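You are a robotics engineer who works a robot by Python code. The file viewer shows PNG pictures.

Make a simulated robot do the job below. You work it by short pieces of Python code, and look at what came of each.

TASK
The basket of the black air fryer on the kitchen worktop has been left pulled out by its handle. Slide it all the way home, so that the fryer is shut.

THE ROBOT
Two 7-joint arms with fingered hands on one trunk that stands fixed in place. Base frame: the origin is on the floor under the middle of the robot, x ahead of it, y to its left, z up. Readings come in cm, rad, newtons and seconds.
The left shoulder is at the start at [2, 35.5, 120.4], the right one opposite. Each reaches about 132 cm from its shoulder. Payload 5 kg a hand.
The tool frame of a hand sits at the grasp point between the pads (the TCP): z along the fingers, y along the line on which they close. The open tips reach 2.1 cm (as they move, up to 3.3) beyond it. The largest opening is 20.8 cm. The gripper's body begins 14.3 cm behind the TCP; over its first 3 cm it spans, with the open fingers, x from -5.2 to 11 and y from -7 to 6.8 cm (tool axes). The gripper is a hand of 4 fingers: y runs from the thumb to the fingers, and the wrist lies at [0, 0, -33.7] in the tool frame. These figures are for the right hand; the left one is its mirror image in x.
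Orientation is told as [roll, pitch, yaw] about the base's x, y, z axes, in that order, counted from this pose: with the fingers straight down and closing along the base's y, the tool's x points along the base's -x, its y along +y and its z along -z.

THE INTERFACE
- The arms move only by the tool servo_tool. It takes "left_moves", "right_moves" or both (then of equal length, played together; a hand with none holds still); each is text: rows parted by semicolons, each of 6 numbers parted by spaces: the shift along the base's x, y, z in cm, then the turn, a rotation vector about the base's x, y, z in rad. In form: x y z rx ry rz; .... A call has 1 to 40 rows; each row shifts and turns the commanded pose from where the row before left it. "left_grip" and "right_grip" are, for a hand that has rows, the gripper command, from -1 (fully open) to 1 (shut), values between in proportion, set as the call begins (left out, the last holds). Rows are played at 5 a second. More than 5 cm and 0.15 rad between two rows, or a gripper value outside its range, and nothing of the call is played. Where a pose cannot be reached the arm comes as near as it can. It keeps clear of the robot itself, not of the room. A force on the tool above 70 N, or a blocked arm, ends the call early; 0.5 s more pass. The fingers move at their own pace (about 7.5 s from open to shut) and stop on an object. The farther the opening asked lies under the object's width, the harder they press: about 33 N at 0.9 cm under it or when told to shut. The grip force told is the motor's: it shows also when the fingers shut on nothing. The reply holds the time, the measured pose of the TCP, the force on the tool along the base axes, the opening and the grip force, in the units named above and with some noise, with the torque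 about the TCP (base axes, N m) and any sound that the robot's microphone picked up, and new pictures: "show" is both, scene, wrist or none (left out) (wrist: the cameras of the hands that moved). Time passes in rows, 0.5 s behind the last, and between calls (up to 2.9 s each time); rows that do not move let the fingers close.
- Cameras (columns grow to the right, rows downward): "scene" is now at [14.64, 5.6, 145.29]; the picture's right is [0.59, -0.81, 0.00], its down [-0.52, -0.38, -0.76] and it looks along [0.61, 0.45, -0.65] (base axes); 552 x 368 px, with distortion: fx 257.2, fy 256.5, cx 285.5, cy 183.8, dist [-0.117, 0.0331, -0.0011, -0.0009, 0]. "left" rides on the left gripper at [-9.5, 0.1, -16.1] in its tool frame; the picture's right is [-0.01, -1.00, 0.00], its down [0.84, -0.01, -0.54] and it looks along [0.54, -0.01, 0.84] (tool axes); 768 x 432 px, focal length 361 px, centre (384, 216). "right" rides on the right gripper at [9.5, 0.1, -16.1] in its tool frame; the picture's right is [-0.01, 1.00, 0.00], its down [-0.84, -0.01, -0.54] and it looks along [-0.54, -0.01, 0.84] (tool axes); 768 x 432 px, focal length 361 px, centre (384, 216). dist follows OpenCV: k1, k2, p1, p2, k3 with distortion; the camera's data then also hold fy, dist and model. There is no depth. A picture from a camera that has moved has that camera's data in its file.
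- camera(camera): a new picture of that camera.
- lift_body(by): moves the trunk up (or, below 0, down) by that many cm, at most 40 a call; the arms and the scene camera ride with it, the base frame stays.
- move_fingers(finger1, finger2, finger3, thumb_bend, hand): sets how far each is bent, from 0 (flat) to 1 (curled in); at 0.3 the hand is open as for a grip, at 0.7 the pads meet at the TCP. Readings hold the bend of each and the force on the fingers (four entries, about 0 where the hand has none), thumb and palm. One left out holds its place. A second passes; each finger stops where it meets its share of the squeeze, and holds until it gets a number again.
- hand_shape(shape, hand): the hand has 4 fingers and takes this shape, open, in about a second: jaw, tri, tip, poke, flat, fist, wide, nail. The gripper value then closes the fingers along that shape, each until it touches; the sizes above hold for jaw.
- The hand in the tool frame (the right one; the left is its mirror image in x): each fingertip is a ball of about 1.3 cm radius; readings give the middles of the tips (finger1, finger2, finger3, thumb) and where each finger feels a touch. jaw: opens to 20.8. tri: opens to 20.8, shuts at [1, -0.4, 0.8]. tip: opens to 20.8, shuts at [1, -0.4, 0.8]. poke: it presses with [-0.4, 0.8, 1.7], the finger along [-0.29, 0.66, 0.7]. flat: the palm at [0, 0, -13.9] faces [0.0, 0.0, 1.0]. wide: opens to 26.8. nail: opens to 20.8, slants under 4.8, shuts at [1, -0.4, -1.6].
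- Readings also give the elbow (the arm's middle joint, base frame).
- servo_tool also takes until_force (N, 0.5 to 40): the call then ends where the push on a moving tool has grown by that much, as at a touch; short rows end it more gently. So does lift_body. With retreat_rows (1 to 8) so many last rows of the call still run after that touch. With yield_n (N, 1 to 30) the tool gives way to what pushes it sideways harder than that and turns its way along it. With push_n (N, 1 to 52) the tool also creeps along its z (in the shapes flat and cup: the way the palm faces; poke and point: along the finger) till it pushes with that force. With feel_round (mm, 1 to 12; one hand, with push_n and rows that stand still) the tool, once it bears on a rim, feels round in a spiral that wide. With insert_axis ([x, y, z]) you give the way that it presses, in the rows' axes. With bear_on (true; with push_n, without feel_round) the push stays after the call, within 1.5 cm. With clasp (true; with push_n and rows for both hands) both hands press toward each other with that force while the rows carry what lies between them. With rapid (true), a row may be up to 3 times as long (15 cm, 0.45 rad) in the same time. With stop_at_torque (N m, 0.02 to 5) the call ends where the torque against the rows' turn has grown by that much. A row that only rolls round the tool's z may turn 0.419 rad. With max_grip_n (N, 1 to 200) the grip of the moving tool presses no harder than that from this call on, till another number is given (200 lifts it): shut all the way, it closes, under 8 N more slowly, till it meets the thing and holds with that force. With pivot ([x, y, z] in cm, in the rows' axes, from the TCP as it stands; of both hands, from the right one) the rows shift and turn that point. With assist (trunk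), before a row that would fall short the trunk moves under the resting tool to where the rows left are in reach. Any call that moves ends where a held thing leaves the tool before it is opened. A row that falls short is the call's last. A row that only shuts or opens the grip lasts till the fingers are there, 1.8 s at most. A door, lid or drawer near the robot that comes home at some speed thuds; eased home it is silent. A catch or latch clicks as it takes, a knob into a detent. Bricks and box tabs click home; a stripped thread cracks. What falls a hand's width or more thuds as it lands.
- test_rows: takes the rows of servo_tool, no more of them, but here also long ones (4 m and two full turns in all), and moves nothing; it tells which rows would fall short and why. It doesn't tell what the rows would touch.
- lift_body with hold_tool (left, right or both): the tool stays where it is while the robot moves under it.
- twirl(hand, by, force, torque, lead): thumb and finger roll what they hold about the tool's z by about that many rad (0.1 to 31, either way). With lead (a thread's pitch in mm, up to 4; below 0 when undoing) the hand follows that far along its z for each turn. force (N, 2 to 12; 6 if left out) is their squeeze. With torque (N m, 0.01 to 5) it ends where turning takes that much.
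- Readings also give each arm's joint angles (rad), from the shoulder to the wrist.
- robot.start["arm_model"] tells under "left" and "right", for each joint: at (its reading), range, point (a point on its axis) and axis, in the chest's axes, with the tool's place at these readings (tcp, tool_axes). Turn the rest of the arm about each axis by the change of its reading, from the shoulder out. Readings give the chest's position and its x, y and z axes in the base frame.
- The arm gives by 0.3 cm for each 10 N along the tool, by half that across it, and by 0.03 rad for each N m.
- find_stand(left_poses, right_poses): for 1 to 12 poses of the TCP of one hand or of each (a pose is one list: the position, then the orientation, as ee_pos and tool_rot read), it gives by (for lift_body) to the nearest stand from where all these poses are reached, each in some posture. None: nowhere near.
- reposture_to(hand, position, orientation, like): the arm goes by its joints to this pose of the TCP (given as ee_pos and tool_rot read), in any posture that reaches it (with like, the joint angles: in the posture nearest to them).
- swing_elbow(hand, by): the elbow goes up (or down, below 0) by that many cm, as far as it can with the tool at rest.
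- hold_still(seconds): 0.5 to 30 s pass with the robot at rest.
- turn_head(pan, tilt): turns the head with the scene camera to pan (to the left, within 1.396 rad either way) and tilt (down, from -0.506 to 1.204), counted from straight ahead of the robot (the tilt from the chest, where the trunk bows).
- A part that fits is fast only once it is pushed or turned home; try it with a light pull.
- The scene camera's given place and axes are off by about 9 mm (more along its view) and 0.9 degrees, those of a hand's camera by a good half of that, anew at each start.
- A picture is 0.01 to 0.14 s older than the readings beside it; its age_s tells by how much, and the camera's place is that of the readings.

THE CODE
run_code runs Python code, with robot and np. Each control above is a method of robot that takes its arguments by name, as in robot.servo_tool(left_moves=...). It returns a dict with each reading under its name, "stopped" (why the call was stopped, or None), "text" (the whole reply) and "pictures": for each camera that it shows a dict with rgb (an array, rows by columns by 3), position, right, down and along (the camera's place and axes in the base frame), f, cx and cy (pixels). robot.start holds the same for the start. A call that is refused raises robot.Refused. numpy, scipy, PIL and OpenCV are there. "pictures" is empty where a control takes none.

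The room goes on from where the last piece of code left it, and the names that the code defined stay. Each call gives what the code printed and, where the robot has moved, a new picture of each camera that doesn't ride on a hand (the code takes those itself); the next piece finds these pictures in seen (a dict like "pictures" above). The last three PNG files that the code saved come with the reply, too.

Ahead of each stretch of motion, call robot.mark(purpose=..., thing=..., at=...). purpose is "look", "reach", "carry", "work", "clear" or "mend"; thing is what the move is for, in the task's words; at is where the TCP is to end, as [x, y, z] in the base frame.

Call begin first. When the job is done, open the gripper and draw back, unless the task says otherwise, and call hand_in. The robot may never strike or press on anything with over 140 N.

Request:
begin()

```text
The code runs in /workdir/runs/start0.
time_s: 0.0
left_ee_pos: [50.93, 44.38, 118.96]
left_tool_rot: [0.0, -0.001, 0.397]
left_wrist_force: [0.6, -0.7, 0.7]
left_torque: [0.01, -0.02, 0.0]
left_gripper_width: 20.83
left_grip_force: 0.1
left_shape: jaw
left_bend: [0.3, 0.3, 0.3, 0.3]
left_finger forces: [0.0, 0.1, 0.0, 0.0, 0.1, 0.0]
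left_fingertips: [[-2.93, 11.68, 0.79], [2.95, 11.69, 0.78], [2.91, -11.72, 0.78], [-2.92, -11.74, 0.8]]
left_joint angles: [-0.168, 2.363, 0.471, 2.0, -0.775, 1.428, -0.539]
left_elbow: [11.86, 69.93, 156.82]
right_ee_pos: [67.44, 0.03, 115.58]
right_tool_rot: [0.002, 0.0, 0.398]
right_wrist_force: [-0.3, 0.1, -0.1]
right_torque: [0.03, 0.01, -0.03]
right_gripper_width: 20.77
right_grip_force: 0.1
right_shape: jaw
right_bend: [0.3, 0.3, 0.3, 0.3]
right_finger forces: [0.0, 0.0, 0.1, 0.0, 0.0, 0.0]
right_fingertips: [[2.9, 11.54, 0.88], [-2.87, 11.64, 0.82], [-2.87, -11.56, 0.89], [2.91, -11.71, 0.82]]
right_joint angles: [1.871, 0.195, -1.401, 1.396, -1.312, 1.838, 2.433]
right_elbow: [50.22, -42.0, 136.0]
trunk travel left (down, up): [-58.2, 3.9]
chest position: [0.0, -0.02, 120.45]
chest axes: [[1.0, 0.0, -0.0006], [0.0, 1.0, 0.0], [0.0006, 0.0, 1.0]]
head pan, tilt: [0.634, 0.703]
at 0 s; pictures: scene
```

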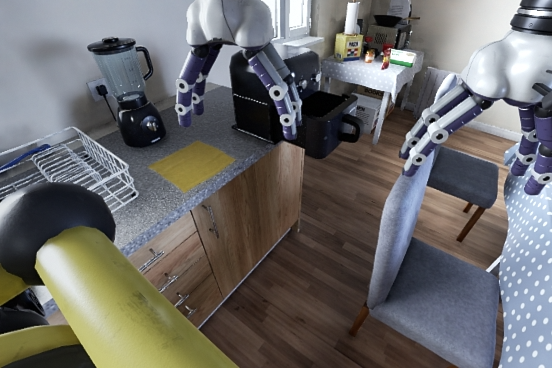

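```python
from PIL import Image
import cv2
print(robot.start.keys())
def save(p,name,scale=1,crop=None):
    im=Image.fromarray(p['rgb'])
    if crop: im=im.crop(crop)
    im=im.resize((int(im.width*scale),int(im.height*scale)),Image.LANCZOS)
    im.save(name)
P0={}
for c in ['scene','left','right']:
    r=robot.camera(camera=c)
    p=r['pictures'][c]; P0[c]=p
    print(c,{k:v for k,v in p.items() if k!='rgb'})
save(P0['scene'],'s.png',5,(200,20,400,180))
save(P0['left'],'l.png',1.5)
save(P0['right'],'r.png',1.5)
print(robot.start['arm_model'])
```

```text
dict_keys(['stopped', 'text', 'time_s', 'left_ee_pos', 'left_tool_rot', 'left_wrist_force', 'left_torque', 'left_gripper_width', 'left_grip_force', 'left_shape', 'left_bend', 'left_finger forces', 'left_fingertips', 'left_joint angles', 'left_elbow', 'right_ee_pos', 'right_tool_rot', 'right_wrist_force', 'right_torque', 'right_gripper_width', 'right_grip_force', 'right_shape', 'right_bend', 'right_finger forces', 'right_fingertips', 'right_joint angles', 'right_elbow', 'trunk travel left (down, up)', 'chest position', 'chest axes', 'head pan, tilt', 'pictures', 'arm_model'])
scene {'position': array([ 14.64,   5.6 , 145.29]), 'right': array([ 0.5923, -0.8057,  0.    ]), 'down': array([-0.5216, -0.3835, -0.7621]), 'along': array([ 0.6141,  0.4514, -0.6474]), 'f': 257.2, 'cx': 285.5, 'cy': 183.8, 'fy': 256.5, 'dist': array([-0.117 ,  0.0331, -0.0011, -0.0009,  0.    ]), 'model': 'radial', 'age_s': 0.03}
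left {'position': array([ 59.55,  48.04, 135.06]), 'right': array([ 3.997e-01, -9.166e-01,  6.000e-04]), 'down': array([-0.7732, -0.3368,  0.5373]), 'along': array([-0.4923, -0.2152, -0.8434]), 'f': 360.9, 'cx': 384.0, 'cy': 216.0, 'age_s': 0.029}
right {'position': array([ 58.64,  -3.59, 131.68]), 'right': array([-0.373 ,  0.9278, -0.001 ]), 'down': array([0.7821, 0.315 , 0.5376]), 'along': array([ 0.4991,  0.1998, -0.8432]), 'f': 360.9, 'cx': 384.0, 'cy': 216.0, 'age_s': 0.026}
{'left': {'at': [-0.16755, 2.36387, 0.47211, 2.00085, -0.77458, 1.42733, -0.53861], 'range': [[-1.15192, 2.96706], [-0.40143, 2.56563], [-2.56563, 2.56563], [0.03491, 2.51327], [-2.86234, 2.86234], [-2.00713, 2.00713], [-3.00197, 3.00197]], 'point': [[2.0, 26.86, 0.0], [2.0, 35.53, 0.0], [3.82, 46.26, 10.74], [11.52, 70.09, 36.42], [25.36, 63.12, 36.91], [50.86, 44.34, 32.37], [50.86, 44.34, 26.87]], 'axis': [[0.0, -1.0, 0.0], [0.986, 0.0, -0.1668], [-0.1188, -0.7017, -0.7025], [0.3441, 0.6346, -0.692], [-0.797, 0.5871, 0.142], [0.5931, 0.8051, 0.0004], [-0.001, 0.0002, 1.0]], 'slides': [False, False, False, False, False, False, False], 'tcp': [50.89, 44.33, -1.35], 'tool_axes': [[-0.9221, -0.3868, -0.0008], [-0.3868, 0.9221, -0.0006], [0.001, -0.0002, -1.0]]}, 'right': {'at': [1.87082, 0.19583, -1.40237, 1.39574, -1.31161, 1.83783, 2.43386], 'range': [[-1.15192, 2.96706], [-0.40143, 2.56563], [-2.56563, 2.56563], [0.03491, 2.51327], [-2.86234, 2.86234], [-2.00713, 2.00713], [-3.00197, 3.00197]], 'point': [[2.0, -26.86, 0.0], [2.0, -35.53, 0.0], [16.33, -38.5, 4.43], [50.26, -41.85, 15.57], [58.04, -29.36, 20.47], [67.47, 0.01, 28.91], [67.47, 0.01, 23.41]], 'axis': [[0.0, -1.0, 0.0], [0.2955, 0.0, -0.9554], [0.9371, -0.1945, 0.2898], [-0.3224, -0.1644, 0.9322], [0.2948, 0.9184, 0.264], [-0.9521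, 0.3058, -0.0005], [0.0005, 0.0, -1.0]], 'slides': [False, False, False, False, False, False, False], 'tcp': [67.49, 0.01, -4.8], 'tool_axes': [[-0.9222, -0.3866, -0.0005], [-0.3866, 0.9222, -0.0002], [0.0005, 0.0, -1.0]]}}
at 0 s; pictures: s.png, l.png, r.png
```

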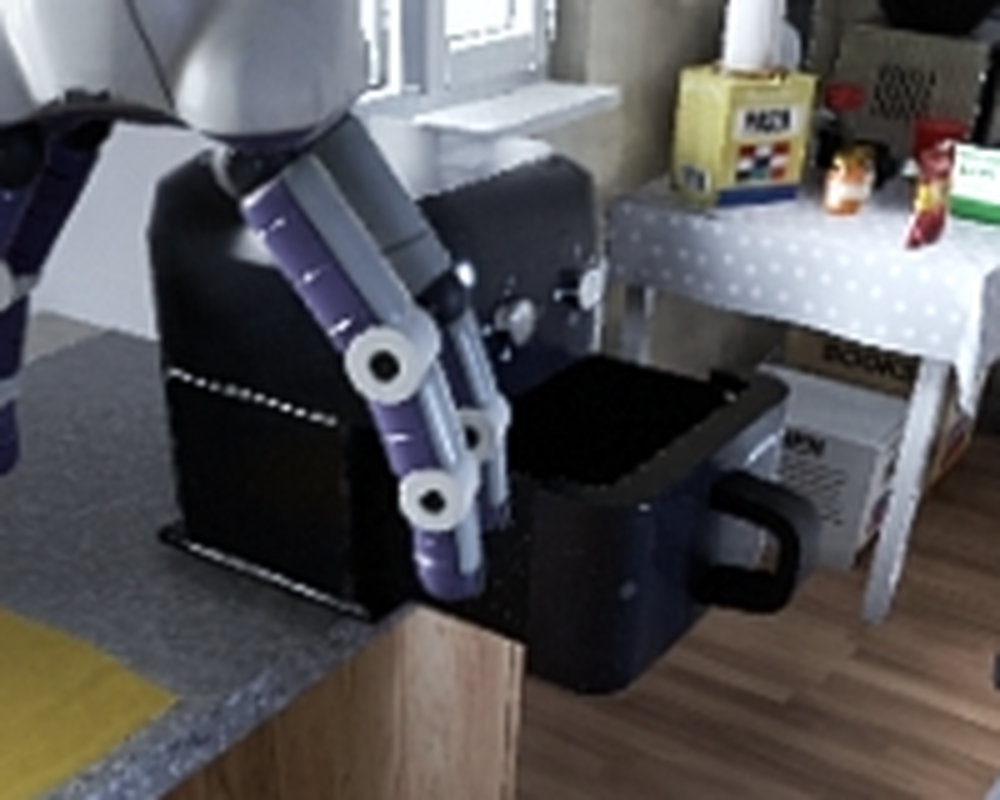

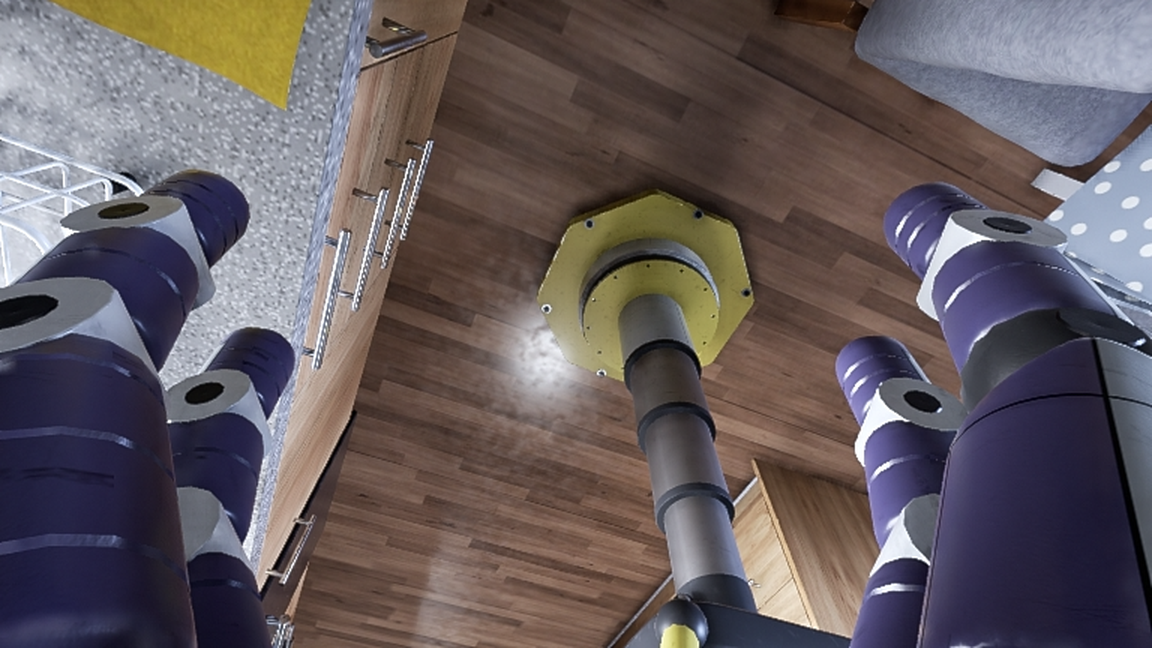

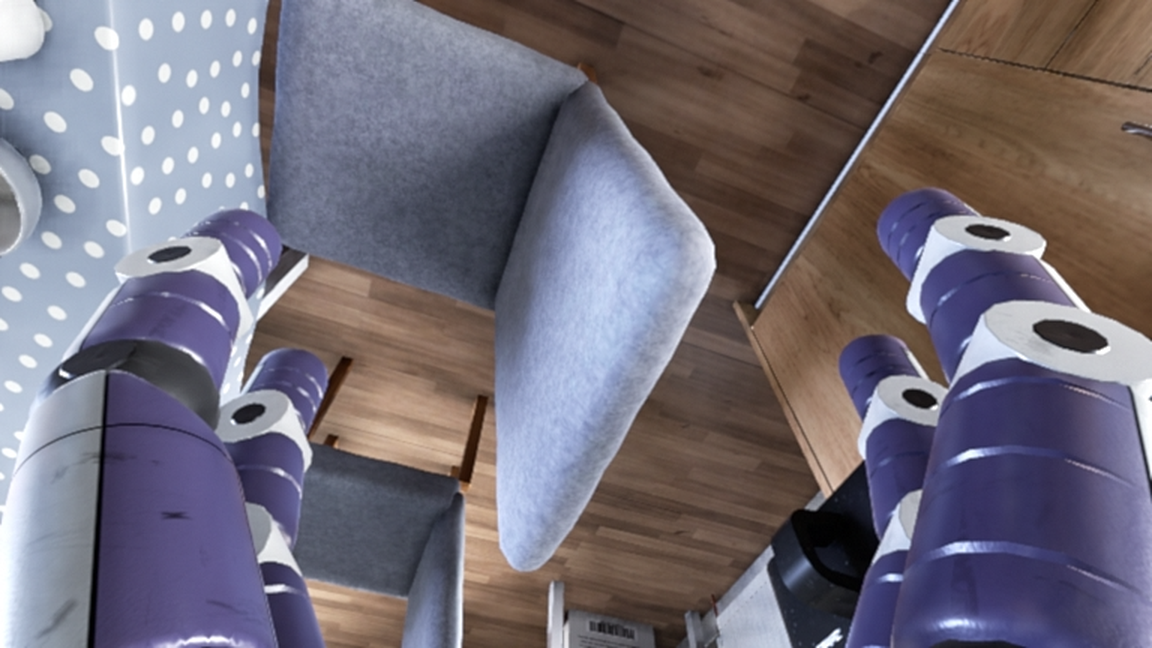

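```python
from PIL import ImageDraw
def avg(c,n=6):
    ps=[robot.camera(camera=c)['pictures'][c] for i in range(n)]
    p=dict(ps[-1]); p['rgb']=np.mean([q['rgb'].astype(float) for q in ps],0)
    return p
def zoom(p,name,crop,s,g=0.55,step=10,pts=None):
    a=(255*(np.asarray(p['rgb'],float)/255)**g).clip(0,255).astype(np.uint8)
    im=Image.fromarray(a).crop(crop); im=im.resize((im.width*s,im.height*s),Image.BICUBIC)
    d=ImageDraw.Draw(im)
    for x in range((crop[0]//step+1)*step,crop[2],step):
        X=(x-crop[0]+.5)*s; d.line([X,0,X,8],fill='yellow'); d.text((X-8,9),str(x),fill='yellow')
    for y in range((crop[1]//step+1)*step,crop[3],step):
        Y=(y-crop[1]+.5)*s; d.line([0,Y,8,Y],fill='yellow'); d.text((10,Y-5),str(y),fill='yellow')
    if pts is not None:
        for (u,v) in pts:
            X=(u-crop[0]+.5)*s;Y=(v-crop[1]+.5)*s; d.ellipse([X-2,Y-2,X+2,Y+2],fill='red')
    im.save(name)
def ray(p,u,v):
    if 'dist' in p:
        K=np.array([[p['f'],0,p['cx']],[0,p['fy'],p['cy']],[0,0,1]])
        x,y=cv2.undistortPoints(np.array([[[u,v]]],float),K,np.array(p['dist']))[0,0]
    else: x,y=(u-p['cx'])/p['f'],(v-p['cy'])/p['f']
    d=p['right']*x+p['down']*y+p['along']; return np.array(p['position']),d/np.linalg.norm(d)
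def proj(p,X):
    q=np.array(X,float)-p['position']; c=np.array([q@p['right'],q@p['down'],q@p['along']])
    K=np.array([[p['f'],0,p['cx']],[0,p.get('fy',p['f']),p['cy']],[0,0,1]])
    return cv2.projectPoints(c[None],np.zeros(3),np.zeros(3),K,np.array(p.get('dist',np.zeros(5))))[0][0,0]
def onz(p,u,v,z):
    o,d=ray(p,u,v); return o+d*(z-o[2])/d[2]
def tri(*obs):
    A=np.zeros((3,3));b=np.zeros(3);R=[]
    for p,u,v in obs:
        o,d=ray(p,u,v);M=np.eye(3)-np.outer(d,d);A+=M;b+=M@o;R.append((o,M))
    X=np.linalg.solve(A,b);return X.round(1),[round(float(np.linalg.norm(M@(X-o))),2) for o,M in R]
S0=avg('scene');R0=avg('right');L0=avg('left',2)
zoom(S0,'s.png',(220,40,380,170),7)
zoom(R0,'r.png',(480,290,620,432),7)
zoom(S0,'s2.png',(0,0,552,368),2,0.8,20)
```

```text
at 0 s; pictures: s.png, r.png, s2.png
```

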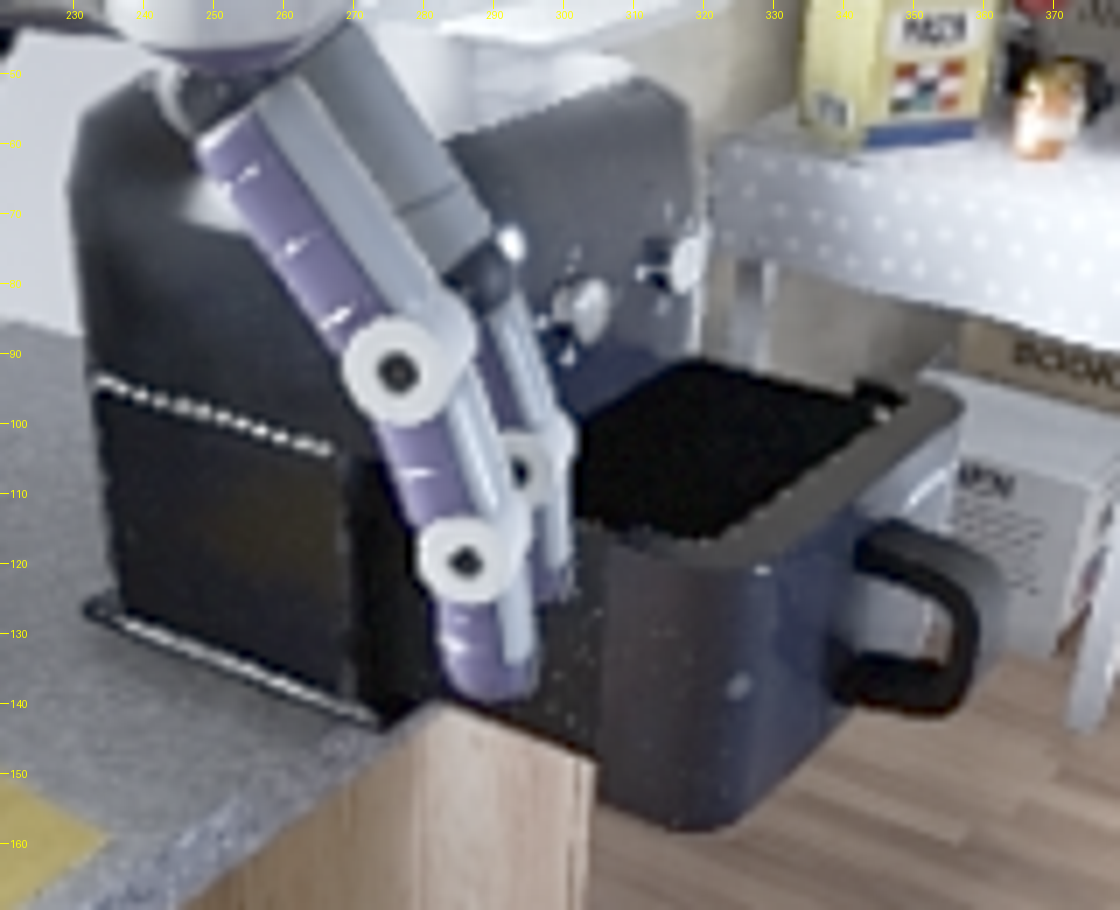

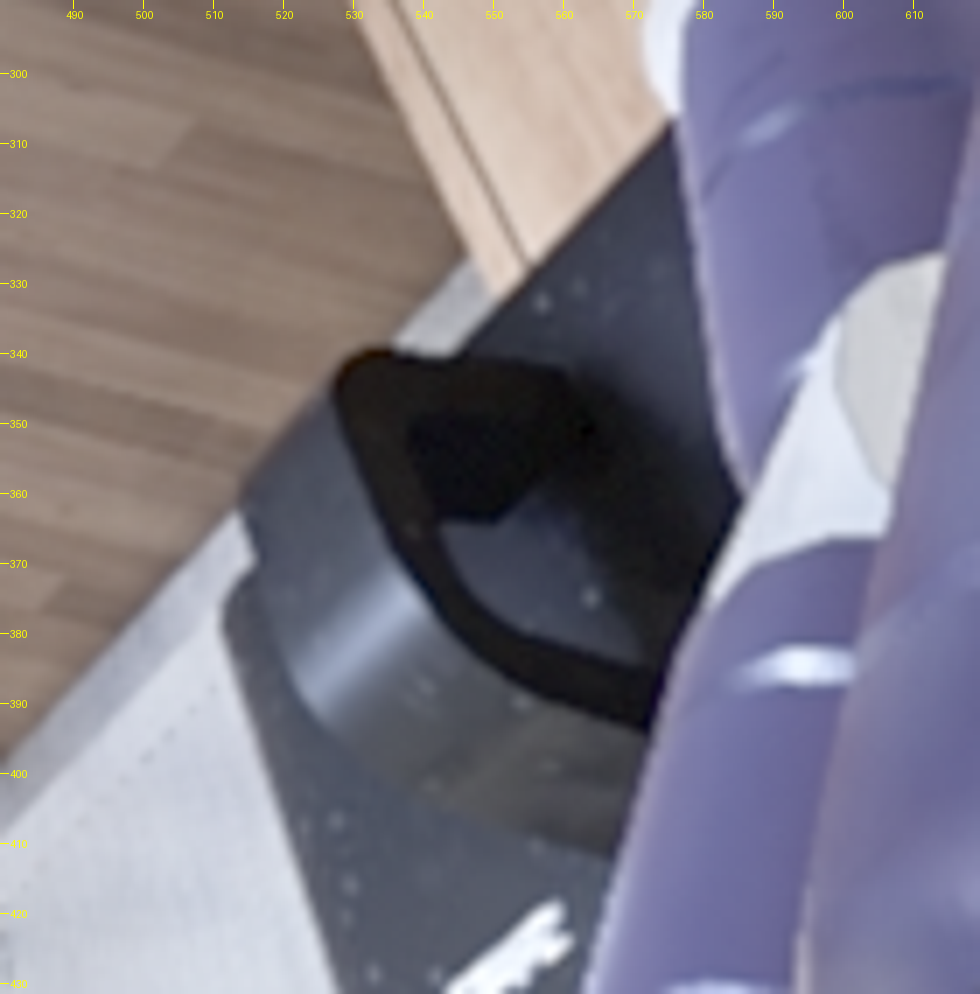

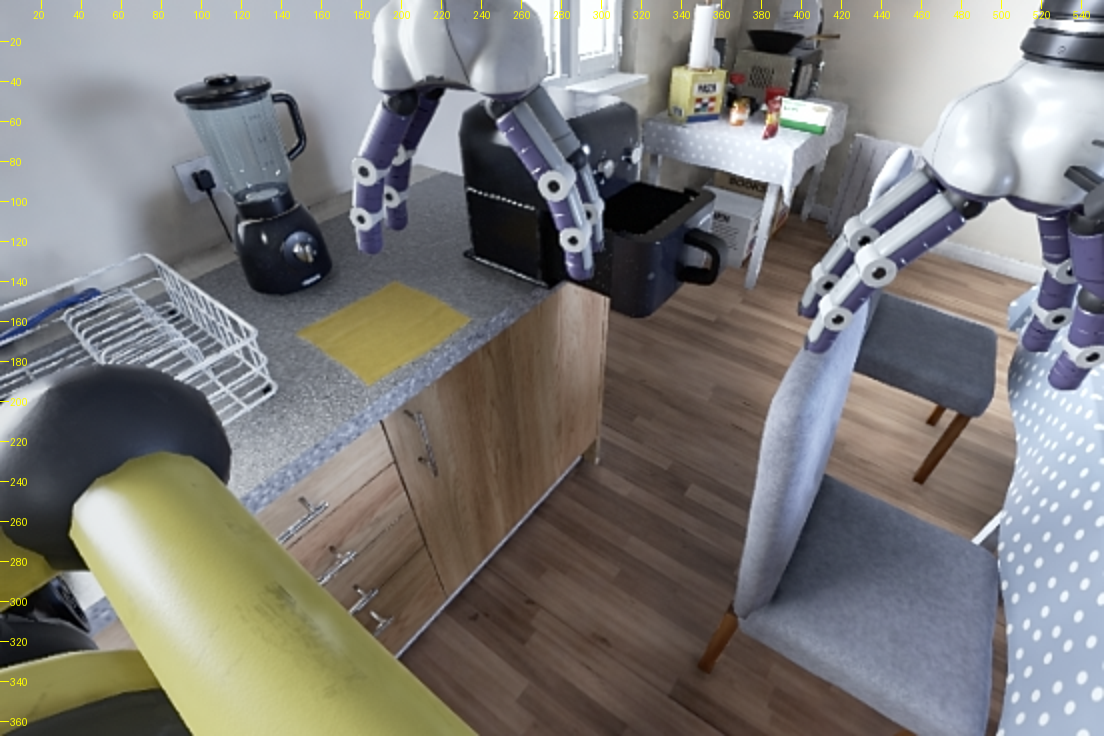

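```python
print('h bottom outer near',tri((S0,357,140),(R0,529,341.5)))
print('h top curve near',tri((S0,357,126),(R0,548,385)))
print('h bottom root near',tri((S0,339,139),(R0,560,343)))
print('cloth corner',tri((S0,184,192),(L0,190.7,72.7)))
print('floor panel',tri((S0,299,232),(R0,490,202)))
print('chair leg',tri((S0,367,305),(R0,390,44)))
for z in (86,88,90):
    print(z,'edge',[onz(S0,u,v,z).round(1) for u,v in [(120,249),(200,193),(265,146)]])
    print(z,'fryer base',[onz(S0,u,v,z).round(1) for u,v in [(232,128),(273,144)]])
# floor line
print([onz(R0,u,v,0).round(1) for u,v in [(638,0),(504,205)]])
print([onz(S0,u,v,0).round(1) for u,v in [(200,328),(292,228)]])
for z in (100,102,104):
    print(z,'rim',[onz(S0,u,v,z).round(1) for u,v in [(233,94),(266,104),(319,91),(302,99),(342,96),(357,98),(330,120),(306,118),(321,116),(349,97)]])
```

```text
h bottom outer near (array([ 89.3,  30.2, 100.2]), [0.85, 0.85])
h top curve near (array([ 90.7,  31.8, 104.9]), [0.41, 0.41])
h bottom root near (array([90.3, 37.2, 97.7]), [0.82, 0.82])
cloth corner (array([43.1, 65. , 92.4]), [0.49, 0.49])
floor panel (array([112.2,  65.3,   3.5]), [0.59, 0.59])
chair leg (array([68.4,  3.4, 45.3]), [1.91, 1.91])
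86 edge [array([19.7, 67.9, 86. ]), array([49.4, 67.8, 86. ]), array([86. , 69.1, 86. ])]
86 fryer base [array([89.3, 92.6, 86. ]), array([89.3, 67.3, 86. ])]
88 edge [array([19.5, 65.8, 88. ]), array([48.2, 65.7, 88. ]), array([83.6, 66.9, 88. ])]
88 fryer base [array([86.8, 89.7, 88. ]), array([86.8, 65.2, 88. ])]
90 edge [array([19.3, 63.7, 90. ]), array([47. , 63.6, 90. ]), array([81.2, 64.8, 90. ])]
90 fryer base [array([84.2, 86.8, 90. ]), array([84.3, 63.1, 90. ])]
[array([32.5, 71.4,  0. ]), array([112.4,  72.8,   0. ])]
[array([27.7, 72.5,  0. ]), array([115.1,  73.6,   0. ])]
100 rim [array([ 96.2,  96.6, 100. ]), array([ 96.,  76., 100.]), array([123.7,  65.5, 100. ]), array([110.1,  66.5, 100. ]), array([124.8,  53.6, 100. ]), array([127.1,  47. , 100. ]), array([ 99.,  46., 100.]), array([ 94.7,  54.4, 100. ]), array([ 99.9,  50.6, 100. ]), array([125.8,  50.4, 100. ])]
102 rim [array([ 92.6,  92.6, 102. ]), array([ 92.4,  72.9, 102. ]), array([118.9,  62.9, 102. ]), array([105.9,  63.8, 102. ]), array([120. ,  51.5, 102. ]), array([122.1,  45.1, 102. ]), array([ 95.2,  44.2, 102. ]), array([ 91.2,  52.3, 102. ]), array([ 96.1,  48.6, 102. ]), array([120.9,  48.5, 102. ])]
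104 rim [array([ 89. ,  88.6, 104. ]), array([ 88.8,  69.8, 104. ]), array([114.1,  60.2, 104. ]), array([101.7,  61.1, 104. ]), array([115.1,  49.4, 104. ]), array([117.1,  43.3, 104. ]), array([ 91.5,  42.4, 104. ]), array([ 87.7,  50.1, 104. ]), array([ 92.4,  46.6, 104. ]), array([116. ,  46.5, 104. ])]
at 0 s; pictures: none, as the robot has not moved
```

```python
zoom(S0,'s.png',(350,110,480,330),5,0.8)
zoom(R0,'r.png',(300,30,520,400),3,0.8,20)
print(tri((S0,399,177),(R0,474,178)))
print(tri((S0,390,190),(R0,470,155)))
print(tri((S0,437,145),(R0,345,379)))
for z in (85,90,95,100):
    print(z,[ (onz(R0,u,v,z).round(1), proj(S0,onz(R0,u,v,z)).round()) for u,v in [(476,175),(352,380),(420,280)]])
for z in (106,107,108):
    print(z,'rim',[onz(S0,u,v,z).round(1) for u,v in [(233,94),(269,105),(319,91),(302,99),(342,96),(357,98),(330,120),(306,118),(342,116),(347,113.5)]])
```

```text
(array([ 68.6,   9.8, 106.3]), [2.03, 2.03])
(array([ 68.3,  10.5, 101.8]), [2.23, 2.23])
(array([ 99.2,   7.2, 103.8]), [0.58, 0.58])
85 [(array([74.9, 17.1, 85. ]), array([368., 215.])), (array([127.8,  16.7,  85. ]), array([413., 146.])), (array([96.1, 18.1, 85. ]), array([387., 180.]))]
90 [(array([73.2, 14.9, 90. ]), array([376., 211.])), (array([120.4,  14.6,  90. ]), array([417., 145.])), (array([92.1, 15.8, 90. ]), array([393., 178.]))]
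95 [(array([71.4, 12.7, 95. ]), array([385., 205.])), (array([113. ,  12.4,  95. ]), array([422., 144.])), (array([88.1, 13.5, 95. ]), array([400., 174.]))]
100 [(array([ 69.7,  10.4, 100. ]), array([396., 199.])), (array([105.6,  10.2, 100. ]), array([428., 142.])), (array([ 84.1,  11.2, 100. ]), array([409., 171.]))]
106 rim [array([ 85.4,  84.5, 106. ]), array([ 85.2,  65.1, 106. ]), array([109.3,  57.6, 106. ]), array([ 97.5,  58.4, 106. ]), array([110.2,  47.2, 106. ]), array([112.2,  41.5, 106. ]), array([ 87.8,  40.7, 106. ]), array([ 84.1,  48. , 106. ]), array([ 93.1,  38.8, 106. ]), array([ 96.1,  38.3, 106. ])]
107 rim [array([ 83.6,  82.5, 107. ]), array([ 83.4,  63.6, 107. ]), array([106.9,  56.2, 107. ]), array([ 95.4,  57.1, 107. ]), array([107.8,  46.2, 107. ]), array([109.7,  40.6, 107. ]), array([ 85.9,  39.8, 107. ]), array([ 82.4,  46.9, 107. ]), array([ 91.1,  38. , 107. ]), array([ 94.1,  37.5, 107. ])]
108 rim [array([ 81.8,  80.5, 108. ]), array([ 81.6,  62.1, 108. ]), array([104.5,  54.9, 108. ]), array([ 93.3,  55.7, 108. ]), array([105.4,  45.1, 108. ]), array([107.2,  39.6, 108. ]), array([ 84.1,  38.9, 108. ]), array([ 80.6,  45.8, 108. ]), array([ 89.1,  37.1, 108. ]), array([ 92. ,  36.6, 108. ])]
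at 0 s; pictures: s.png, r.png
```

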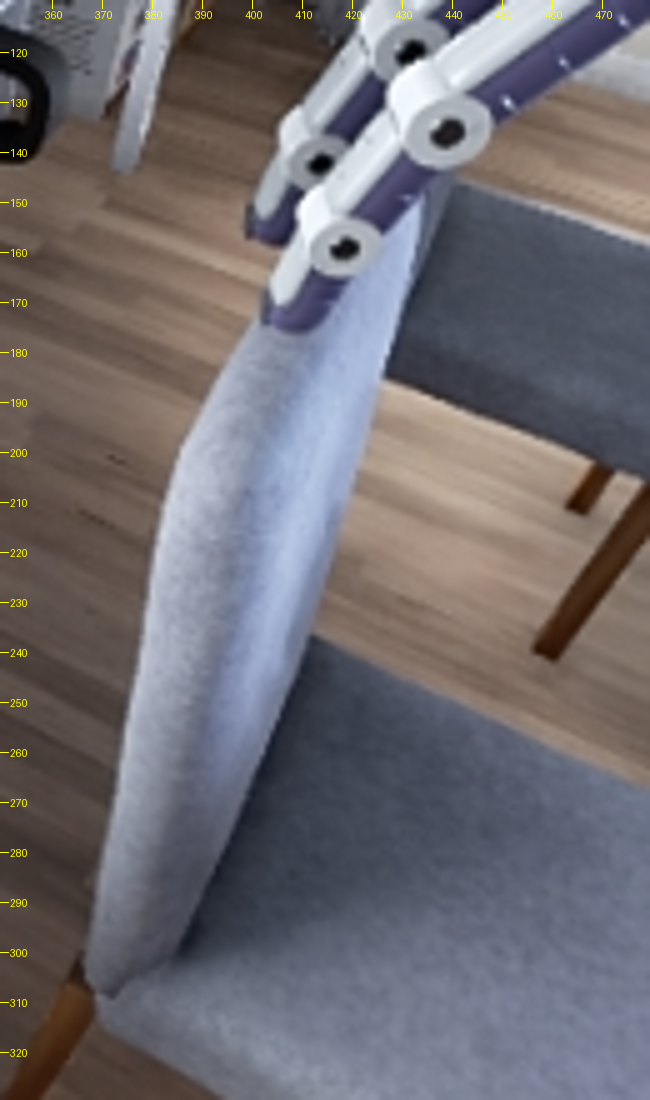

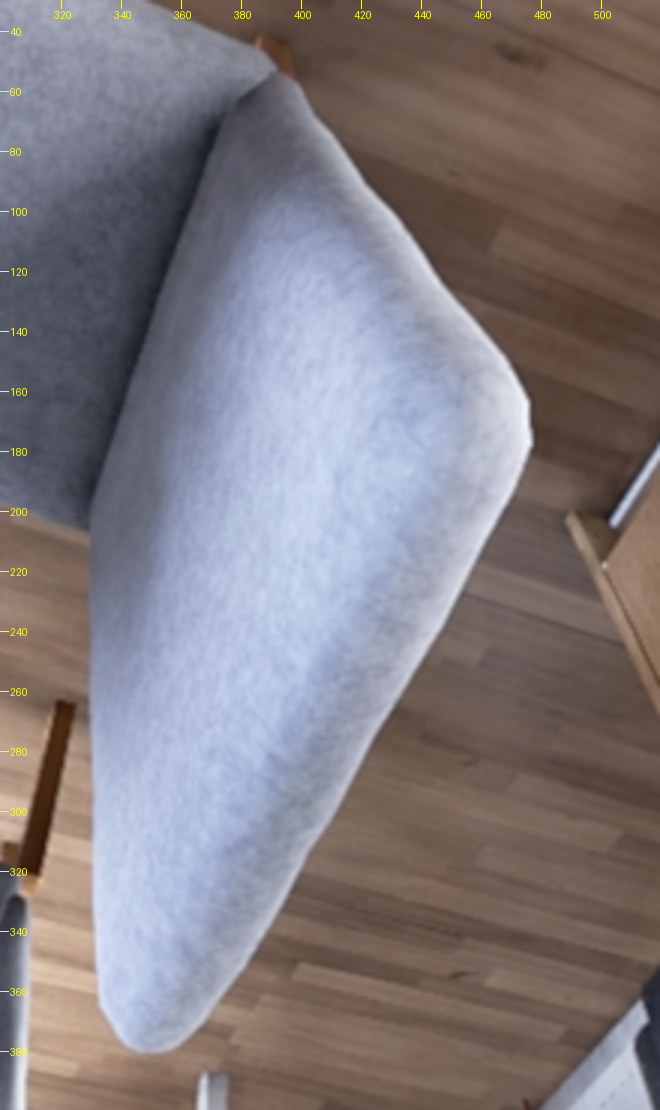

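```python
from scipy.spatial.transform import Rotation as Rot
def onx(p,u,v,x):
    o,d=ray(p,u,v); return o+d*(x-o[0])/d[0]
for x in (90,91.5):
    print(x,'S',[onx(S0,u,v,x).round(1)[1:].tolist() for u,v in [(342,116),(352,120),(357,126),(359,131),(358,139),(355,141.5),(339,139)]])
    print(x,'R',[onx(R0,u,v,x).round(1)[1:].tolist() for u,v in [(572,394),(556,389),(545,381),(535,366),(527,345),(532,339.5),(560,343)]])
print('far edge',onz(R0,514,361,onx(R0,527,345,91)[2]))
R_base=np.diag([-1.,1,-1])
def Rtool(rpy): return Rot.from_euler('xyz',rpy).as_matrix()@R_base
def rpy(R): return Rot.from_matrix(R@R_base.T).as_euler('xyz')
d=np.array([0.58,0.545,-0.605]);d/=np.linalg.norm(d)
xt=np.array([0,1.,0])-d[1]*d;xt/=np.linalg.norm(xt);yt=np.cross(d,xt)
RG=np.c_[xt,yt,d]
Rs=Rtool(robot.start['right_tool_rot']);ps=np.array(robot.start['right_ee_pos'])
rv=Rot.from_matrix(RG@Rs.T).as_rotvec();print(RG.round(3),rpy(RG),rv,np.linalg.norm(rv))
def fmt(rows): return '; '.join(' '.join(f'{v:.4f}' for v in r) for r in rows)
p1=np.array([90,21,108.]);p2=np.array([94,25,101.]);p3=np.array([94,46,101.])
rows=[np.r_[(p1-ps)/20,rv/20]]*20+[np.r_[(p2-p1)/4,0,0,0]]*4+[np.r_[(p3-p2)/8,0,0,0]]*8
t=robot.test_rows(right_moves=fmt(rows));print(t)
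```

```text
90 S [[37.5, 107.6], [33.7, 107.2], [31.7, 105.7], [30.7, 104.2], [30.5, 101.2], [31.4, 99.9], [37.4, 98.7]]
90 R [[34.5, 105.4], [32.1, 105.3], [30.8, 104.5], [30.2, 102.6], [30.2, 99.3], [31.6, 98.0], [36.8, 97.0]]
91.5 S [[38.1, 106.8], [34.3, 106.5], [32.2, 104.9], [31.2, 103.3], [31.0, 100.3], [31.9, 99.0], [38.0, 97.8]]
91.5 R [[36.3, 104.1], [33.8, 104.0], [32.5, 103.2], [31.8, 101.2], [31.8, 97.7], [33.2, 96.4], [38.7, 95.4]]
far edge [94.79245455 31.58238452 98.26447887]
[[-0.377  0.722  0.58 ]
 [ 0.838  0.     0.545]
 [ 0.394  0.692 -0.605]] [ 0.8522644   0.40446189 -1.14793204] [ 1.03501758  0.05207677 -1.59453131] 1.9017106691430188
{'stopped': None, 'text': 'right hand would fall short: row 25, 26, 27, 28, 29, 30, 31, 32 (row 25: joint 3, 7 at its end (1 is at the shoulder); short by 2.7 cm and 0.035 rad; no clear posture reaches the last pose from here; it does with the tool turned by [0.401, -0.314, 0.105] rad about the base axes; with assist the robot looks for a place from which the rows are in reach)\nright fingertips at the last pose, as now bent (base frame): [[101.9, 48.9, 109.6], [104.1, 44.0, 107.3], [87.3, 44.0, 91.3], [85.0, 48.9, 93.5]]', 'right hand would fall short': 'row 25, 26, 27, 28, 29, 30, 31, 32 (row 25: joint 3, 7 at its end (1 is at the shoulder); short by 2.7 cm and 0.035 rad; no clear posture reaches the last pose from here; it does with the tool turned by [0.401, -0.314, 0.105] rad about the base axes; with assist the robot looks for a place from which the rows are in reach)', 'right fingertips at the last pose, as now bent (base frame)': [[101.9, 48.9, 109.6], [104.1, 44.0, 107.3], [87.3, 44.0, 91.3], [85.0, 48.9, 93.5]], 'pictures': {}}
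at 0 s; pictures: scene
```

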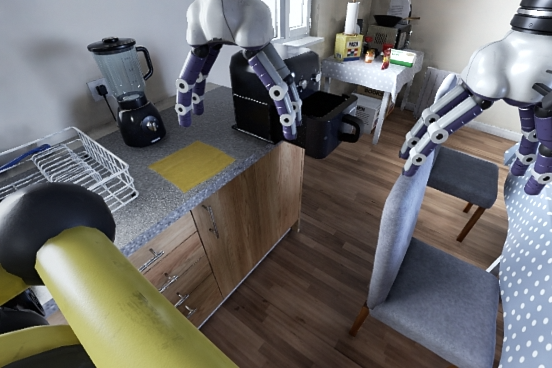

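```python
AM=robot.start['arm_model'];CH=np.array(robot.start['chest position'])
def fk(h,q):
    m=AM[h];R=np.eye(3);t=np.zeros(3);pts=[]
    for i in range(7):
        p=np.array(m['point'][i]);a=np.array(m['axis'][i]);a=a/np.linalg.norm(a)
        pts.append(R@p+t+CH)
        Ri=Rot.from_rotvec(a*(q[i]-m['at'][i])).as_matrix()
        t=R@(p-Ri@p)+t;R=R@Ri
    return R@np.array(m['tcp'])+t+CH,R@np.array(m['tool_axes']).T,np.array(pts)
def frame(d,roll=0,sgn=1):
    d=np.array(d,float);d/=np.linalg.norm(d)
    xt=sgn*(np.array([0,1.,0])-d[1]*d);xt/=np.linalg.norm(xt)
    return np.c_[xt,np.cross(d,xt),d]@Rot.from_rotvec([0,0,roll]).as_matrix()
def test(h,RG,p1):
    Rs=Rtool(robot.start[h+'_tool_rot']);ps=np.array(robot.start[h+'_ee_pos'])
    rv=Rot.from_matrix(RG@Rs.T).as_rotvec();p1=np.array(p1,float)
    rows=[np.r_[(p1-ps)/20,rv/20]]*20+[np.r_[(p2-p1)/6,0,0,0]]*6+[np.r_[(p3-p2)/8,0,0,0]]*8
    t=robot.test_rows(**{h+'_moves':fmt(rows)});return round(np.linalg.norm(rv),2),t['text'].split('\n')[0]
for d in [(0.58,0.545,-0.605),(0.3,0.75,-0.6),(0.1,0.8,-0.6),(0.3,0.8,-0.5)]:
    for roll in (0,-0.8,-1.57):
        print('R',d,roll,test('right',frame(d,roll),(90,21,108)))
for d in [(0.5,0.4,-0.77),(0.3,0.55,-0.78),(0.6,0.5,-0.6),(0,0.5,-0.87),(0,0.2,-1)]:
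    for sgn in (-1,1):
        print('L',d,sgn,test('left',frame(d,0,sgn),(85,25,112)))
```

```text
R (0.58, 0.545, -0.605) 0 (np.float64(1.9), 'right hand would fall short: row 27, 28, 29, 30, 31, 32, 33, 34 (row 27: joint 3, 7 at its end (1 is at the shoulder); short by 2.7 cm and 0.035 rad; no clear posture reaches the last pose from here; with assist the robot looks for a place from which the rows are in reach)')
R (0.58, 0.545, -0.605) -0.8 (np.float64(1.28), "right hand would fall short: row 31, 32, 33, 34 (row 31: the arm would meet the robot's body; short by 2.5 cm and 0.0 rad; no clear posture reaches the last pose from here; with assist the robot looks for a place from which the rows are in reach)")
R (0.58, 0.545, -0.605) -1.57 (np.float64(0.93), "right hand would fall short: row 32, 33, 34 (row 32: the arm would meet the robot's body; short by 0.3 cm and 0.0 rad; no clear posture reaches the last pose from here; it does with the tool turned by [0.401, -0.314, 0.105] rad about the base axes; with assist the robot looks for a place from which the rows are in reach)")
R (0.3, 0.75, -0.6) 0 (np.float64(1.93), "right hand would fall short: row 30, 31, 32, 33, 34 (row 30: the arm would meet the robot's body; short by 2.5 cm and 0.0 rad; no clear posture reaches the last pose from here; it does with the tool turned by [0.175, -0.349, -0.349] rad about the base axes; with assist the robot looks for a place from which the rows are in reach)")
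R (0.3, 0.75, -0.6) -0.8 (np.float64(1.31), "right hand would fall short: row 32, 33, 34 (row 32: the arm would meet the robot's body; short by 1.3 cm and 0.0 rad; no clear posture reaches the last pose from here; it does with the tool turned by [0.175, -0.349, -0.349] rad about the base axes; with assist the robot looks for a place from which the rows are in reach)")
R (0.3, 0.75, -0.6) -1.57 (np.float64(0.95), "right hand would fall short: row 32, 33, 34 (row 32: the arm would meet the robot's body; short by 1.6 cm and 0.0 rad; no clear posture reaches the last pose from here; it does with the tool turned by [0.175, -0.349, -0.349] rad about the base axes; with assist the robot looks for a place from which the rows are in reach)")
R (0.1, 0.8, -0.6) 0 (np.float64(2.04), 'right hand would fall short: row 24, 27, 29, 31, 32, 33, 34 (row 24: joint 3, 7 at its end (1 is at the shoulder); short by 0.9 cm and 0.017 rad; no clear posture reaches the last pose from here; with assist the robot looks for a place from which the rows are in reach)')
R (0.1, 0.8, -0.6) -0.8 (np.float64(1.4), "right hand would fall short: row 29, 30, 31, 32, 33, 34 (row 29: the arm would meet the robot's body; short by 0.8 cm and 0.0 rad; no clear posture reaches the last pose from here; with assist the robot looks for a place from which the rows are in reach)")
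R (0.1, 0.8, -0.6) -1.57 (np.float64(0.98), "right hand would fall short: row 29, 30, 31, 32, 33, 34 (row 29: the arm would meet the robot's body; short by 0.9 cm and 0.0 rad; no clear posture reaches the last pose from here; with assist the robot looks for a place from which the rows are in reach)")
R (0.3, 0.8, -0.5) 0 (np.float64(1.91), "right hand would fall short: row 32, 33, 34 (row 32: the arm would meet the robot's body; short by 2.2 cm and 0.0 rad; no clear posture reaches the last pose from here; it does with the tool turned by [0.209, -0.314, -0.367] rad about the base axes; with assist the robot looks for a place from which the rows are in reach)")
R (0.3, 0.8, -0.5) -0.8 (np.float64(1.34), "right hand would fall short: row 33, 34 (row 33: the arm would meet the robot's body; short by 1.9 cm and 0.0 rad; no clear posture reaches the last pose from here; it does with the tool turned by [0.227, -0.314, -0.367] rad about the base axes; with assist the robot looks for a place from which the rows are in reach)")
R (0.3, 0.8, -0.5) -1.57 (np.float64(1.05), "right hand would fall short: row 33, 34 (row 33: the arm would meet the robot's body; short by 2.2 cm and 0.0 rad; no clear posture reaches the last pose from here; it does with the tool turned by [0.209, -0.314, -0.367] rad about the base axes; with assist the robot looks for a place from which the rows are in reach)")
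L (0.5, 0.4, -0.77) -1 (np.float64(1.45), 'left hand would fall short: row 17, 18, 19, 20, 21, 22, 23, 24, 25, 26 (row 17: joint 1, 2 at its end (1 is at the shoulder); short by 0.5 cm and 0.017 rad; another posture of the arm reaches the last pose; with assist the robot looks for a place from which the rows are in reach)')
L (0.5, 0.4, -0.77) 1 (np.float64(1.93), 'left hand would fall short: row 13, 14, 15, 16, 17, 18, 19, 20, 22, 23, 25, 26 (row 13: joint 1, 2 at its end (1 is at the shoulder); short by 0.6 cm and 0.017 rad; another posture of the arm reaches the last pose; with assist the robot looks for a place from which the rows are in reach)')
L (0.3, 0.55, -0.78) -1 (np.float64(1.43), 'left hand would fall short: row 15, 16, 17, 18, 19, 20, 21, 23, 25, 26 (row 15: joint 1, 2 at its end (1 is at the shoulder); short by 2.2 cm and 0.07 rad; another posture of the arm reaches the last pose; with assist the robot looks for a place from which the rows are in reach)')
L (0.3, 0.55, -0.78) 1 (np.float64(1.94), 'left hand would fall short: row 11, 12, 13, 14, 15, 16, 17, 18, 19, 20, 22, 23, 24, 25, 26 (row 11: joint 2, 6 at its end (1 is at the shoulder); short by 1.1 cm and 0.052 rad; another posture of the arm reaches the last pose; with assist the robot looks for a place from which the rows are in reach)')
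L (0.6, 0.5, -0.6) -1 (np.float64(1.63), 'left hand would fall short: row 17, 18, 19, 20, 22, 23, 24, 25, 26 (row 17: joint 1, 2 at its end (1 is at the shoulder); short by 1.1 cm and 0.035 rad; another posture of the arm reaches the last pose; with assist the robot looks for a place from which the rows are in reach)')
L (0.6, 0.5, -0.6) 1 (np.float64(1.91), 'left hand would fall short: row 12, 13, 14, 15, 16, 17, 18, 19, 20, 22, 23, 25, 26 (row 12: joint 1, 2, 6 at its end (1 is at the shoulder); short by 1.5 cm and 0.07 rad; another posture of the arm reaches the last pose; with assist the robot looks for a place from which the rows are in reach)')
L (0, 0.5, -0.87) -1 (np.float64(1.27), 'left hand would fall short: row 13, 14, 15, 16, 17, 18, 19, 20, 22, 23, 24, 25, 26 (row 13: joint 1, 2 at its end (1 is at the shoulder); short by 1.6 cm and 0.052 rad; another posture of the arm reaches the last pose; with assist the robot looks for a place from which the rows are in reach)')
L (0, 0.5, -0.87) 1 (np.float64(2.01), 'left hand would fall short: row 11, 12, 13, 14, 15, 16, 17, 18, 19, 20, 21, 22, 23, 24, 25, 26 (row 11: joint 2, 6 at its end (1 is at the shoulder); short by 1.3 cm and 0.07 rad; another posture of the arm reaches the last pose; with assist the robot looks for a place from which the rows are in reach)')
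L (0, 0.2, -1) -1 (np.float64(1.19), 'left hand would fall short: row 15, 16, 17, 18, 19, 20, 21, 22, 23, 24, 25, 26 (row 15: joint 1, 2 at its end (1 is at the shoulder); short by 2.0 cm and 0.052 rad; another posture of the arm reaches the last pose; with assist the robot looks for a place from which the rows are in reach)')
L (0, 0.2, -1) 1 (np.float64(1.97), 'left hand would fall short: row 14, 15, 16, 17, 18, 19, 20, 21, 22, 23, 24, 25, 26 (row 14: joint 1, 2 at its end (1 is at the shoulder); short by 1.5 cm and 0.07 rad; another posture of the arm reaches the last pose; with assist the robot looks for a place from which the rows are in reach)')
at 0 s; pictures: scene
```

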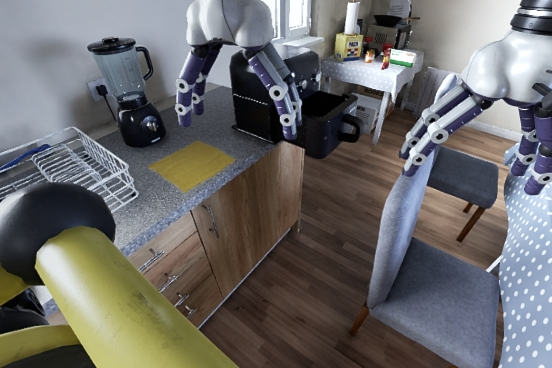

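```python
from scipy.optimize import least_squares
rng=np.array(AM['left']['range']);q0=np.array(robot.start['left_joint angles'])
def ik(p,R,seed,w=0.0,fix=None):
    def f(q):
        P,Q,_=fk('left',q)
        e=np.r_[P-p,30*Rot.from_matrix(Q@R.T).as_rotvec(),w*(q-seed)]
        if fix is not None: e=np.r_[e,30*(q[fix[0]]-fix[1])]
        return e
    s=least_squares(f,np.clip(seed,rng[:,0]+.03,rng[:,1]-.03),bounds=(rng[:,0]+.02,rng[:,1]-.02),max_nfev=80)
    return s.x,np.linalg.norm(s.fun[:6])
def path(qa,qb,n=21):
    return [fk('left',qa+(qb-qa)*s) for s in np.linspace(0,1,n)]
def dev(qa,qb):
    P=np.array([x[0] for x in path(qa,qb)]);a,b=P[0],P[-1];u=(b-a)/np.linalg.norm(b-a)
    t=np.clip((P-a)@u,0,np.linalg.norm(b-a));D=np.linalg.norm(P-a-np.outer(t,u),axis=1)
    return round(D.max(),1),round(P[:,2].min(),1)
rs=np.random.RandomState(0)
for sgn in (1,-1):
    RG=frame((0.35,0.3,-0.89),0,sgn);pg=np.array([88,23,116.]);sol=[]
    for k in range(40):
        q,e=ik(pg,RG,rs.uniform(rng[:,0],rng[:,1]))
        if e<0.05: sol.append((dev(q0,q),q.round(2).tolist(),fk('left',q)[2][3].round().tolist()))
    sol.sort();print(sgn,len(sol))
    for s in sol[:12]: print(s)
```

```text
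1 11
((np.float64(24.4), np.float64(97.2)), [2.44, 0.07, -2.55, 1.33, -0.94, 1.17, -2.31], [37.0, 37.0, 157.0])
((np.float64(27.2), np.float64(97.8)), [2.09, 0.33, -1.88, 1.33, -1.54, 1.6, -2.16], [45.0, 49.0, 144.0])
((np.float64(29.3), np.float64(97.5)), [1.95, 0.35, -1.65, 1.33, -1.72, 1.75, -2.17], [48.0, 50.0, 138.0])
((np.float64(29.9), np.float64(97.4)), [1.91, 0.36, -1.59, 1.33, -1.77, 1.79, -2.18], [48.0, 50.0, 137.0])
((np.float64(31.1), np.float64(97.1)), [1.83, 0.35, -1.46, 1.33, -1.87, 1.86, -2.2], [49.0, 50.0, 134.0])
((np.float64(52.4), np.float64(112.5)), [1.92, 0.36, -1.6, 1.33, 1.39, -1.78, 0.96], [48.0, 50.0, 137.0])
((np.float64(54.0), np.float64(112.5)), [1.85, 0.35, -1.49, 1.33, 1.3, -1.85, 0.95], [49.0, 50.0, 134.0])
((np.float64(54.0), np.float64(112.5)), [1.85, 0.35, -1.49, 1.33, 1.3, -1.84, 0.95], [49.0, 50.0, 134.0])
((np.float64(55.2), np.float64(112.6)), [1.8, 0.35, -1.41, 1.33, 1.23, -1.9, 0.93], [50.0, 49.0, 132.0])
((np.float64(55.4), np.float64(112.6)), [1.79, 0.35, -1.39, 1.33, 1.22, -1.9, 0.93], [50.0, 49.0, 132.0])
((np.float64(56.2), np.float64(112.6)), [1.76, 0.34, -1.34, 1.33, 1.18, -1.93, 0.92], [50.0, 49.0, 131.0])
-1 5
((np.float64(26.3), np.float64(97.9)), [2.15, 0.31, -1.98, 1.33, -1.47, 1.54, 0.97], [44.0, 48.0, 146.0])
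((np.float64(30.8), np.float64(97.2)), [1.85, 0.35, -1.49, 1.33, -1.84, 1.85, 0.95], [49.0, 50.0, 134.0])
((np.float64(32.8), np.float64(96.7)), [1.73, 0.33, -1.28, 1.33, -2.01, 1.97, 0.9], [51.0, 49.0, 129.0])
((np.float64(32.9), np.float64(96.7)), [1.72, 0.33, -1.27, 1.33, -2.03, 1.98, 0.89], [51.0, 49.0, 129.0])
((np.float64(56.6), np.float64(112.6)), [1.75, 0.34, -1.32, 1.33, 1.15, -1.95, -2.23], [50.0, 49.0, 130.0])
at 0 s; pictures: none, as the robot has not moved
```

```python
q=q0.copy();q[0]=-1.13;q[1]=2.545
for j3 in (-0.5,0,0.5,1,1.5):
    q[2]=j3;print(j3,fk('left',q)[2][3].round(1),fk('left',q)[2][5].round(1))
def wreach(h,w,seed,m=0.03):
    r=np.array(AM[h]['range'])[:4]
    s=least_squares(lambda q:fk(h,np.r_[q,0,0,0])[2][5]-w,seed,bounds=(r[:,0]+m,r[:,1]-m))
    return s.x.round(2),np.linalg.norm(s.fun).round(1)
for d in [(0.7,0,-0.7),(0.85,0,-0.5),(0.95,0,-0.3),(0.7,-0.15,-0.7),(0.7,-0.3,-0.65),(0.7,0.15,-0.7),(0.7,0.3,-0.65),(0.5,0,-0.87)]:
    d=np.array(d)/np.linalg.norm(d)
    print(d.round(2),[wreach('left',np.array([92.5,25,101.5+dz])-33.7*d,np.array([-1,2.4,0.5,1.5])) for dz in (0,10,20)])
p2=np.array([92.5,25,101.5]);p3=np.array([92.5,46,101.5])
for d in [(0.7,0,-0.7),(0.85,0,-0.5),(0.7,-0.15,-0.7),(0.7,0.15,-0.7),(0.7,0.3,-0.65)]:
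    for roll in (0,1.57,3.14):
        print('L',d,roll,test('left',frame(d,roll),(85,27,112)))
```

```text
-0.5 [ 40.6  65.6 135.1] [34.3 74.1 89.1]
0 [ 41.7  64.1 135.1] [48.5 55.  89.3]
0.5 [ 42.4  62.7 135.9] [ 57.7  36.  100.1]
1 [ 42.6  61.6 137.4] [ 59.6  21.6 118.9]
1.5 [ 42.1  61.1 139.1] [ 53.8  15.4 141.1]
[ 0.71  0.   -0.71] [(array([-1.12,  2.53,  1.06,  1.78]), np.float64(0.0)), (array([-1.06,  2.52,  1.18,  1.74]), np.float64(0.0)), (array([-0.98,  2.53,  1.24,  1.65]), np.float64(0.0))]
[ 0.86  0.   -0.51] [(array([-1.12,  2.53,  0.95,  1.92]), np.float64(0.0)), (array([-1.07,  2.48,  1.09,  1.91]), np.float64(0.0)), (array([-0.85,  2.53,  1.01,  1.85]), np.float64(0.0))]
[ 0.95  0.   -0.3 ] [(array([-1.12,  2.54,  0.83,  2.  ]), np.float64(1.4)), (array([-1.09,  2.48,  1.  ,  2.  ]), np.float64(0.0)), (array([-1.03,  2.44,  1.14,  1.97]), np.float64(0.0))]
[ 0.7  -0.15 -0.7 ] [(array([-1.09,  2.47,  1.01,  1.79]), np.float64(0.0)), (array([-0.89,  2.52,  0.91,  1.75]), np.float64(0.0)), (array([-0.81,  2.53,  0.97,  1.66]), np.float64(0.0))]
[ 0.7  -0.3  -0.65] [(array([-1.04,  2.42,  0.9 ,  1.79]), np.float64(0.0)), (array([-0.85,  2.47,  0.82,  1.76]), np.float64(0.0)), (array([-0.76,  2.48,  0.87,  1.69]), np.float64(0.0))]
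[ 0.7   0.15 -0.7 ] [(array([-1.12,  2.54,  1.09,  1.82]), np.float64(4.1)), (array([-1.12,  2.54,  1.27,  1.75]), np.float64(2.5)), (array([-1.12,  2.54,  1.44,  1.68]), np.float64(2.8))]
[ 0.7   0.3  -0.65] [(array([-1.12,  2.54,  1.1 ,  1.87]), np.float64(8.7)), (array([-1.12,  2.54,  1.26,  1.81]), np.float64(7.0)), (array([-1.12,  2.54,  1.42,  1.74]), np.float64(6.9))]
[ 0.5   0.   -0.87] [(array([-1.12,  2.54,  1.14,  1.62]), np.float64(3.1)), (array([-1.12,  2.54,  1.31,  1.55]), np.float64(2.6)), (array([-1.12,  2.54,  1.48,  1.48]), np.float64(3.9))]
L (0.7, 0, -0.7) 0 (np.float64(2.07), 'every row is in reach')
L (0.7, 0, -0.7) 1.57 (np.float64(2.78), 'every row is in reach')
L (0.7, 0, -0.7) 3.14 (np.float64(1.39), 'every row is in reach')
L (0.85, 0, -0.5) 0 (np.float64(2.14), 'every row is in reach')
L (0.85, 0, -0.5) 1.57 (np.float64(2.8), 'left hand would fall short: row 20, 22, 24, 26 (row 20: joint 1, 7 at its end (1 is at the shoulder); short by 0.7 cm and 0.052 rad; another posture of the arm reaches the last pose; with assist the robot looks for a place from which the rows are in reach)')
L (0.85, 0, -0.5) 3.14 (np.float64(1.53), 'every row is in reach')
L (0.7, -0.15, -0.7) 0 (np.float64(2.13), 'every row is in reach')
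L (0.7, -0.15, -0.7) 1.57 (np.float64(2.72), 'every row is in reach')
L (0.7, -0.15, -0.7) 3.14 (np.float64(1.34), 'every row is in reach')
L (0.7, 0.15, -0.7) 0 (np.float64(2.01), 'left hand would fall short: row 25, 26 (row 25: joint 1, 2 at its end (1 is at the shoulder); short by 1.2 cm and 0.0 rad; another posture of the arm reaches the last pose; with assist the robot looks for a place from which the rows are in reach)')
L (0.7, 0.15, -0.7) 1.57 (np.float64(2.83), 'left hand would fall short: row 25, 26 (row 25: joint 1, 2, 7 at its end (1 is at the shoulder); short by 1.1 cm and 0.0 rad; another posture of the arm reaches the last pose; with assist the robot looks for a place from which the rows are in reach)')
L (0.7, 0.15, -0.7) 3.14 (np.float64(1.44), 'left hand would fall short: row 25, 26 (row 25: joint 1, 2 at its end (1 is at the shoulder); short by 1.2 cm and 0.0 rad; another posture of the arm reaches the last pose; with assist the robot looks for a place from which the rows are in reach)')
L (0.7, 0.3, -0.65) 0 (np.float64(1.97), 'left hand would fall short: row 21, 22, 23, 24, 25, 26 (row 21: joint 1, 2 at its end (1 is at the shoulder); short by 2.1 cm and 0.0 rad; another posture of the arm reaches the last pose; with assist the robot looks for a place from which the rows are in reach)')
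L (0.7, 0.3, -0.65) 1.57 (np.float64(2.9), 'left hand would fall short: row 21, 22, 23, 24, 25, 26 (row 21: joint 1, 2, 7 at its end (1 is at the shoulder); short by 1.9 cm and 0.0 rad; another posture of the arm reaches the last pose; with assist the robot looks for a place from which the rows are in reach)')
L (0.7, 0.3, -0.65) 3.14 (np.float64(1.53), 'left hand would fall short: row 21, 22, 23, 24, 25, 26 (row 21: joint 1, 2 at its end (1 is at the shoulder); short by 1.9 cm and 0.0 rad; another posture of the arm reaches the last pose; with assist the robot looks for a place from which the rows are in reach)')
at 0 s; pictures: scene
```

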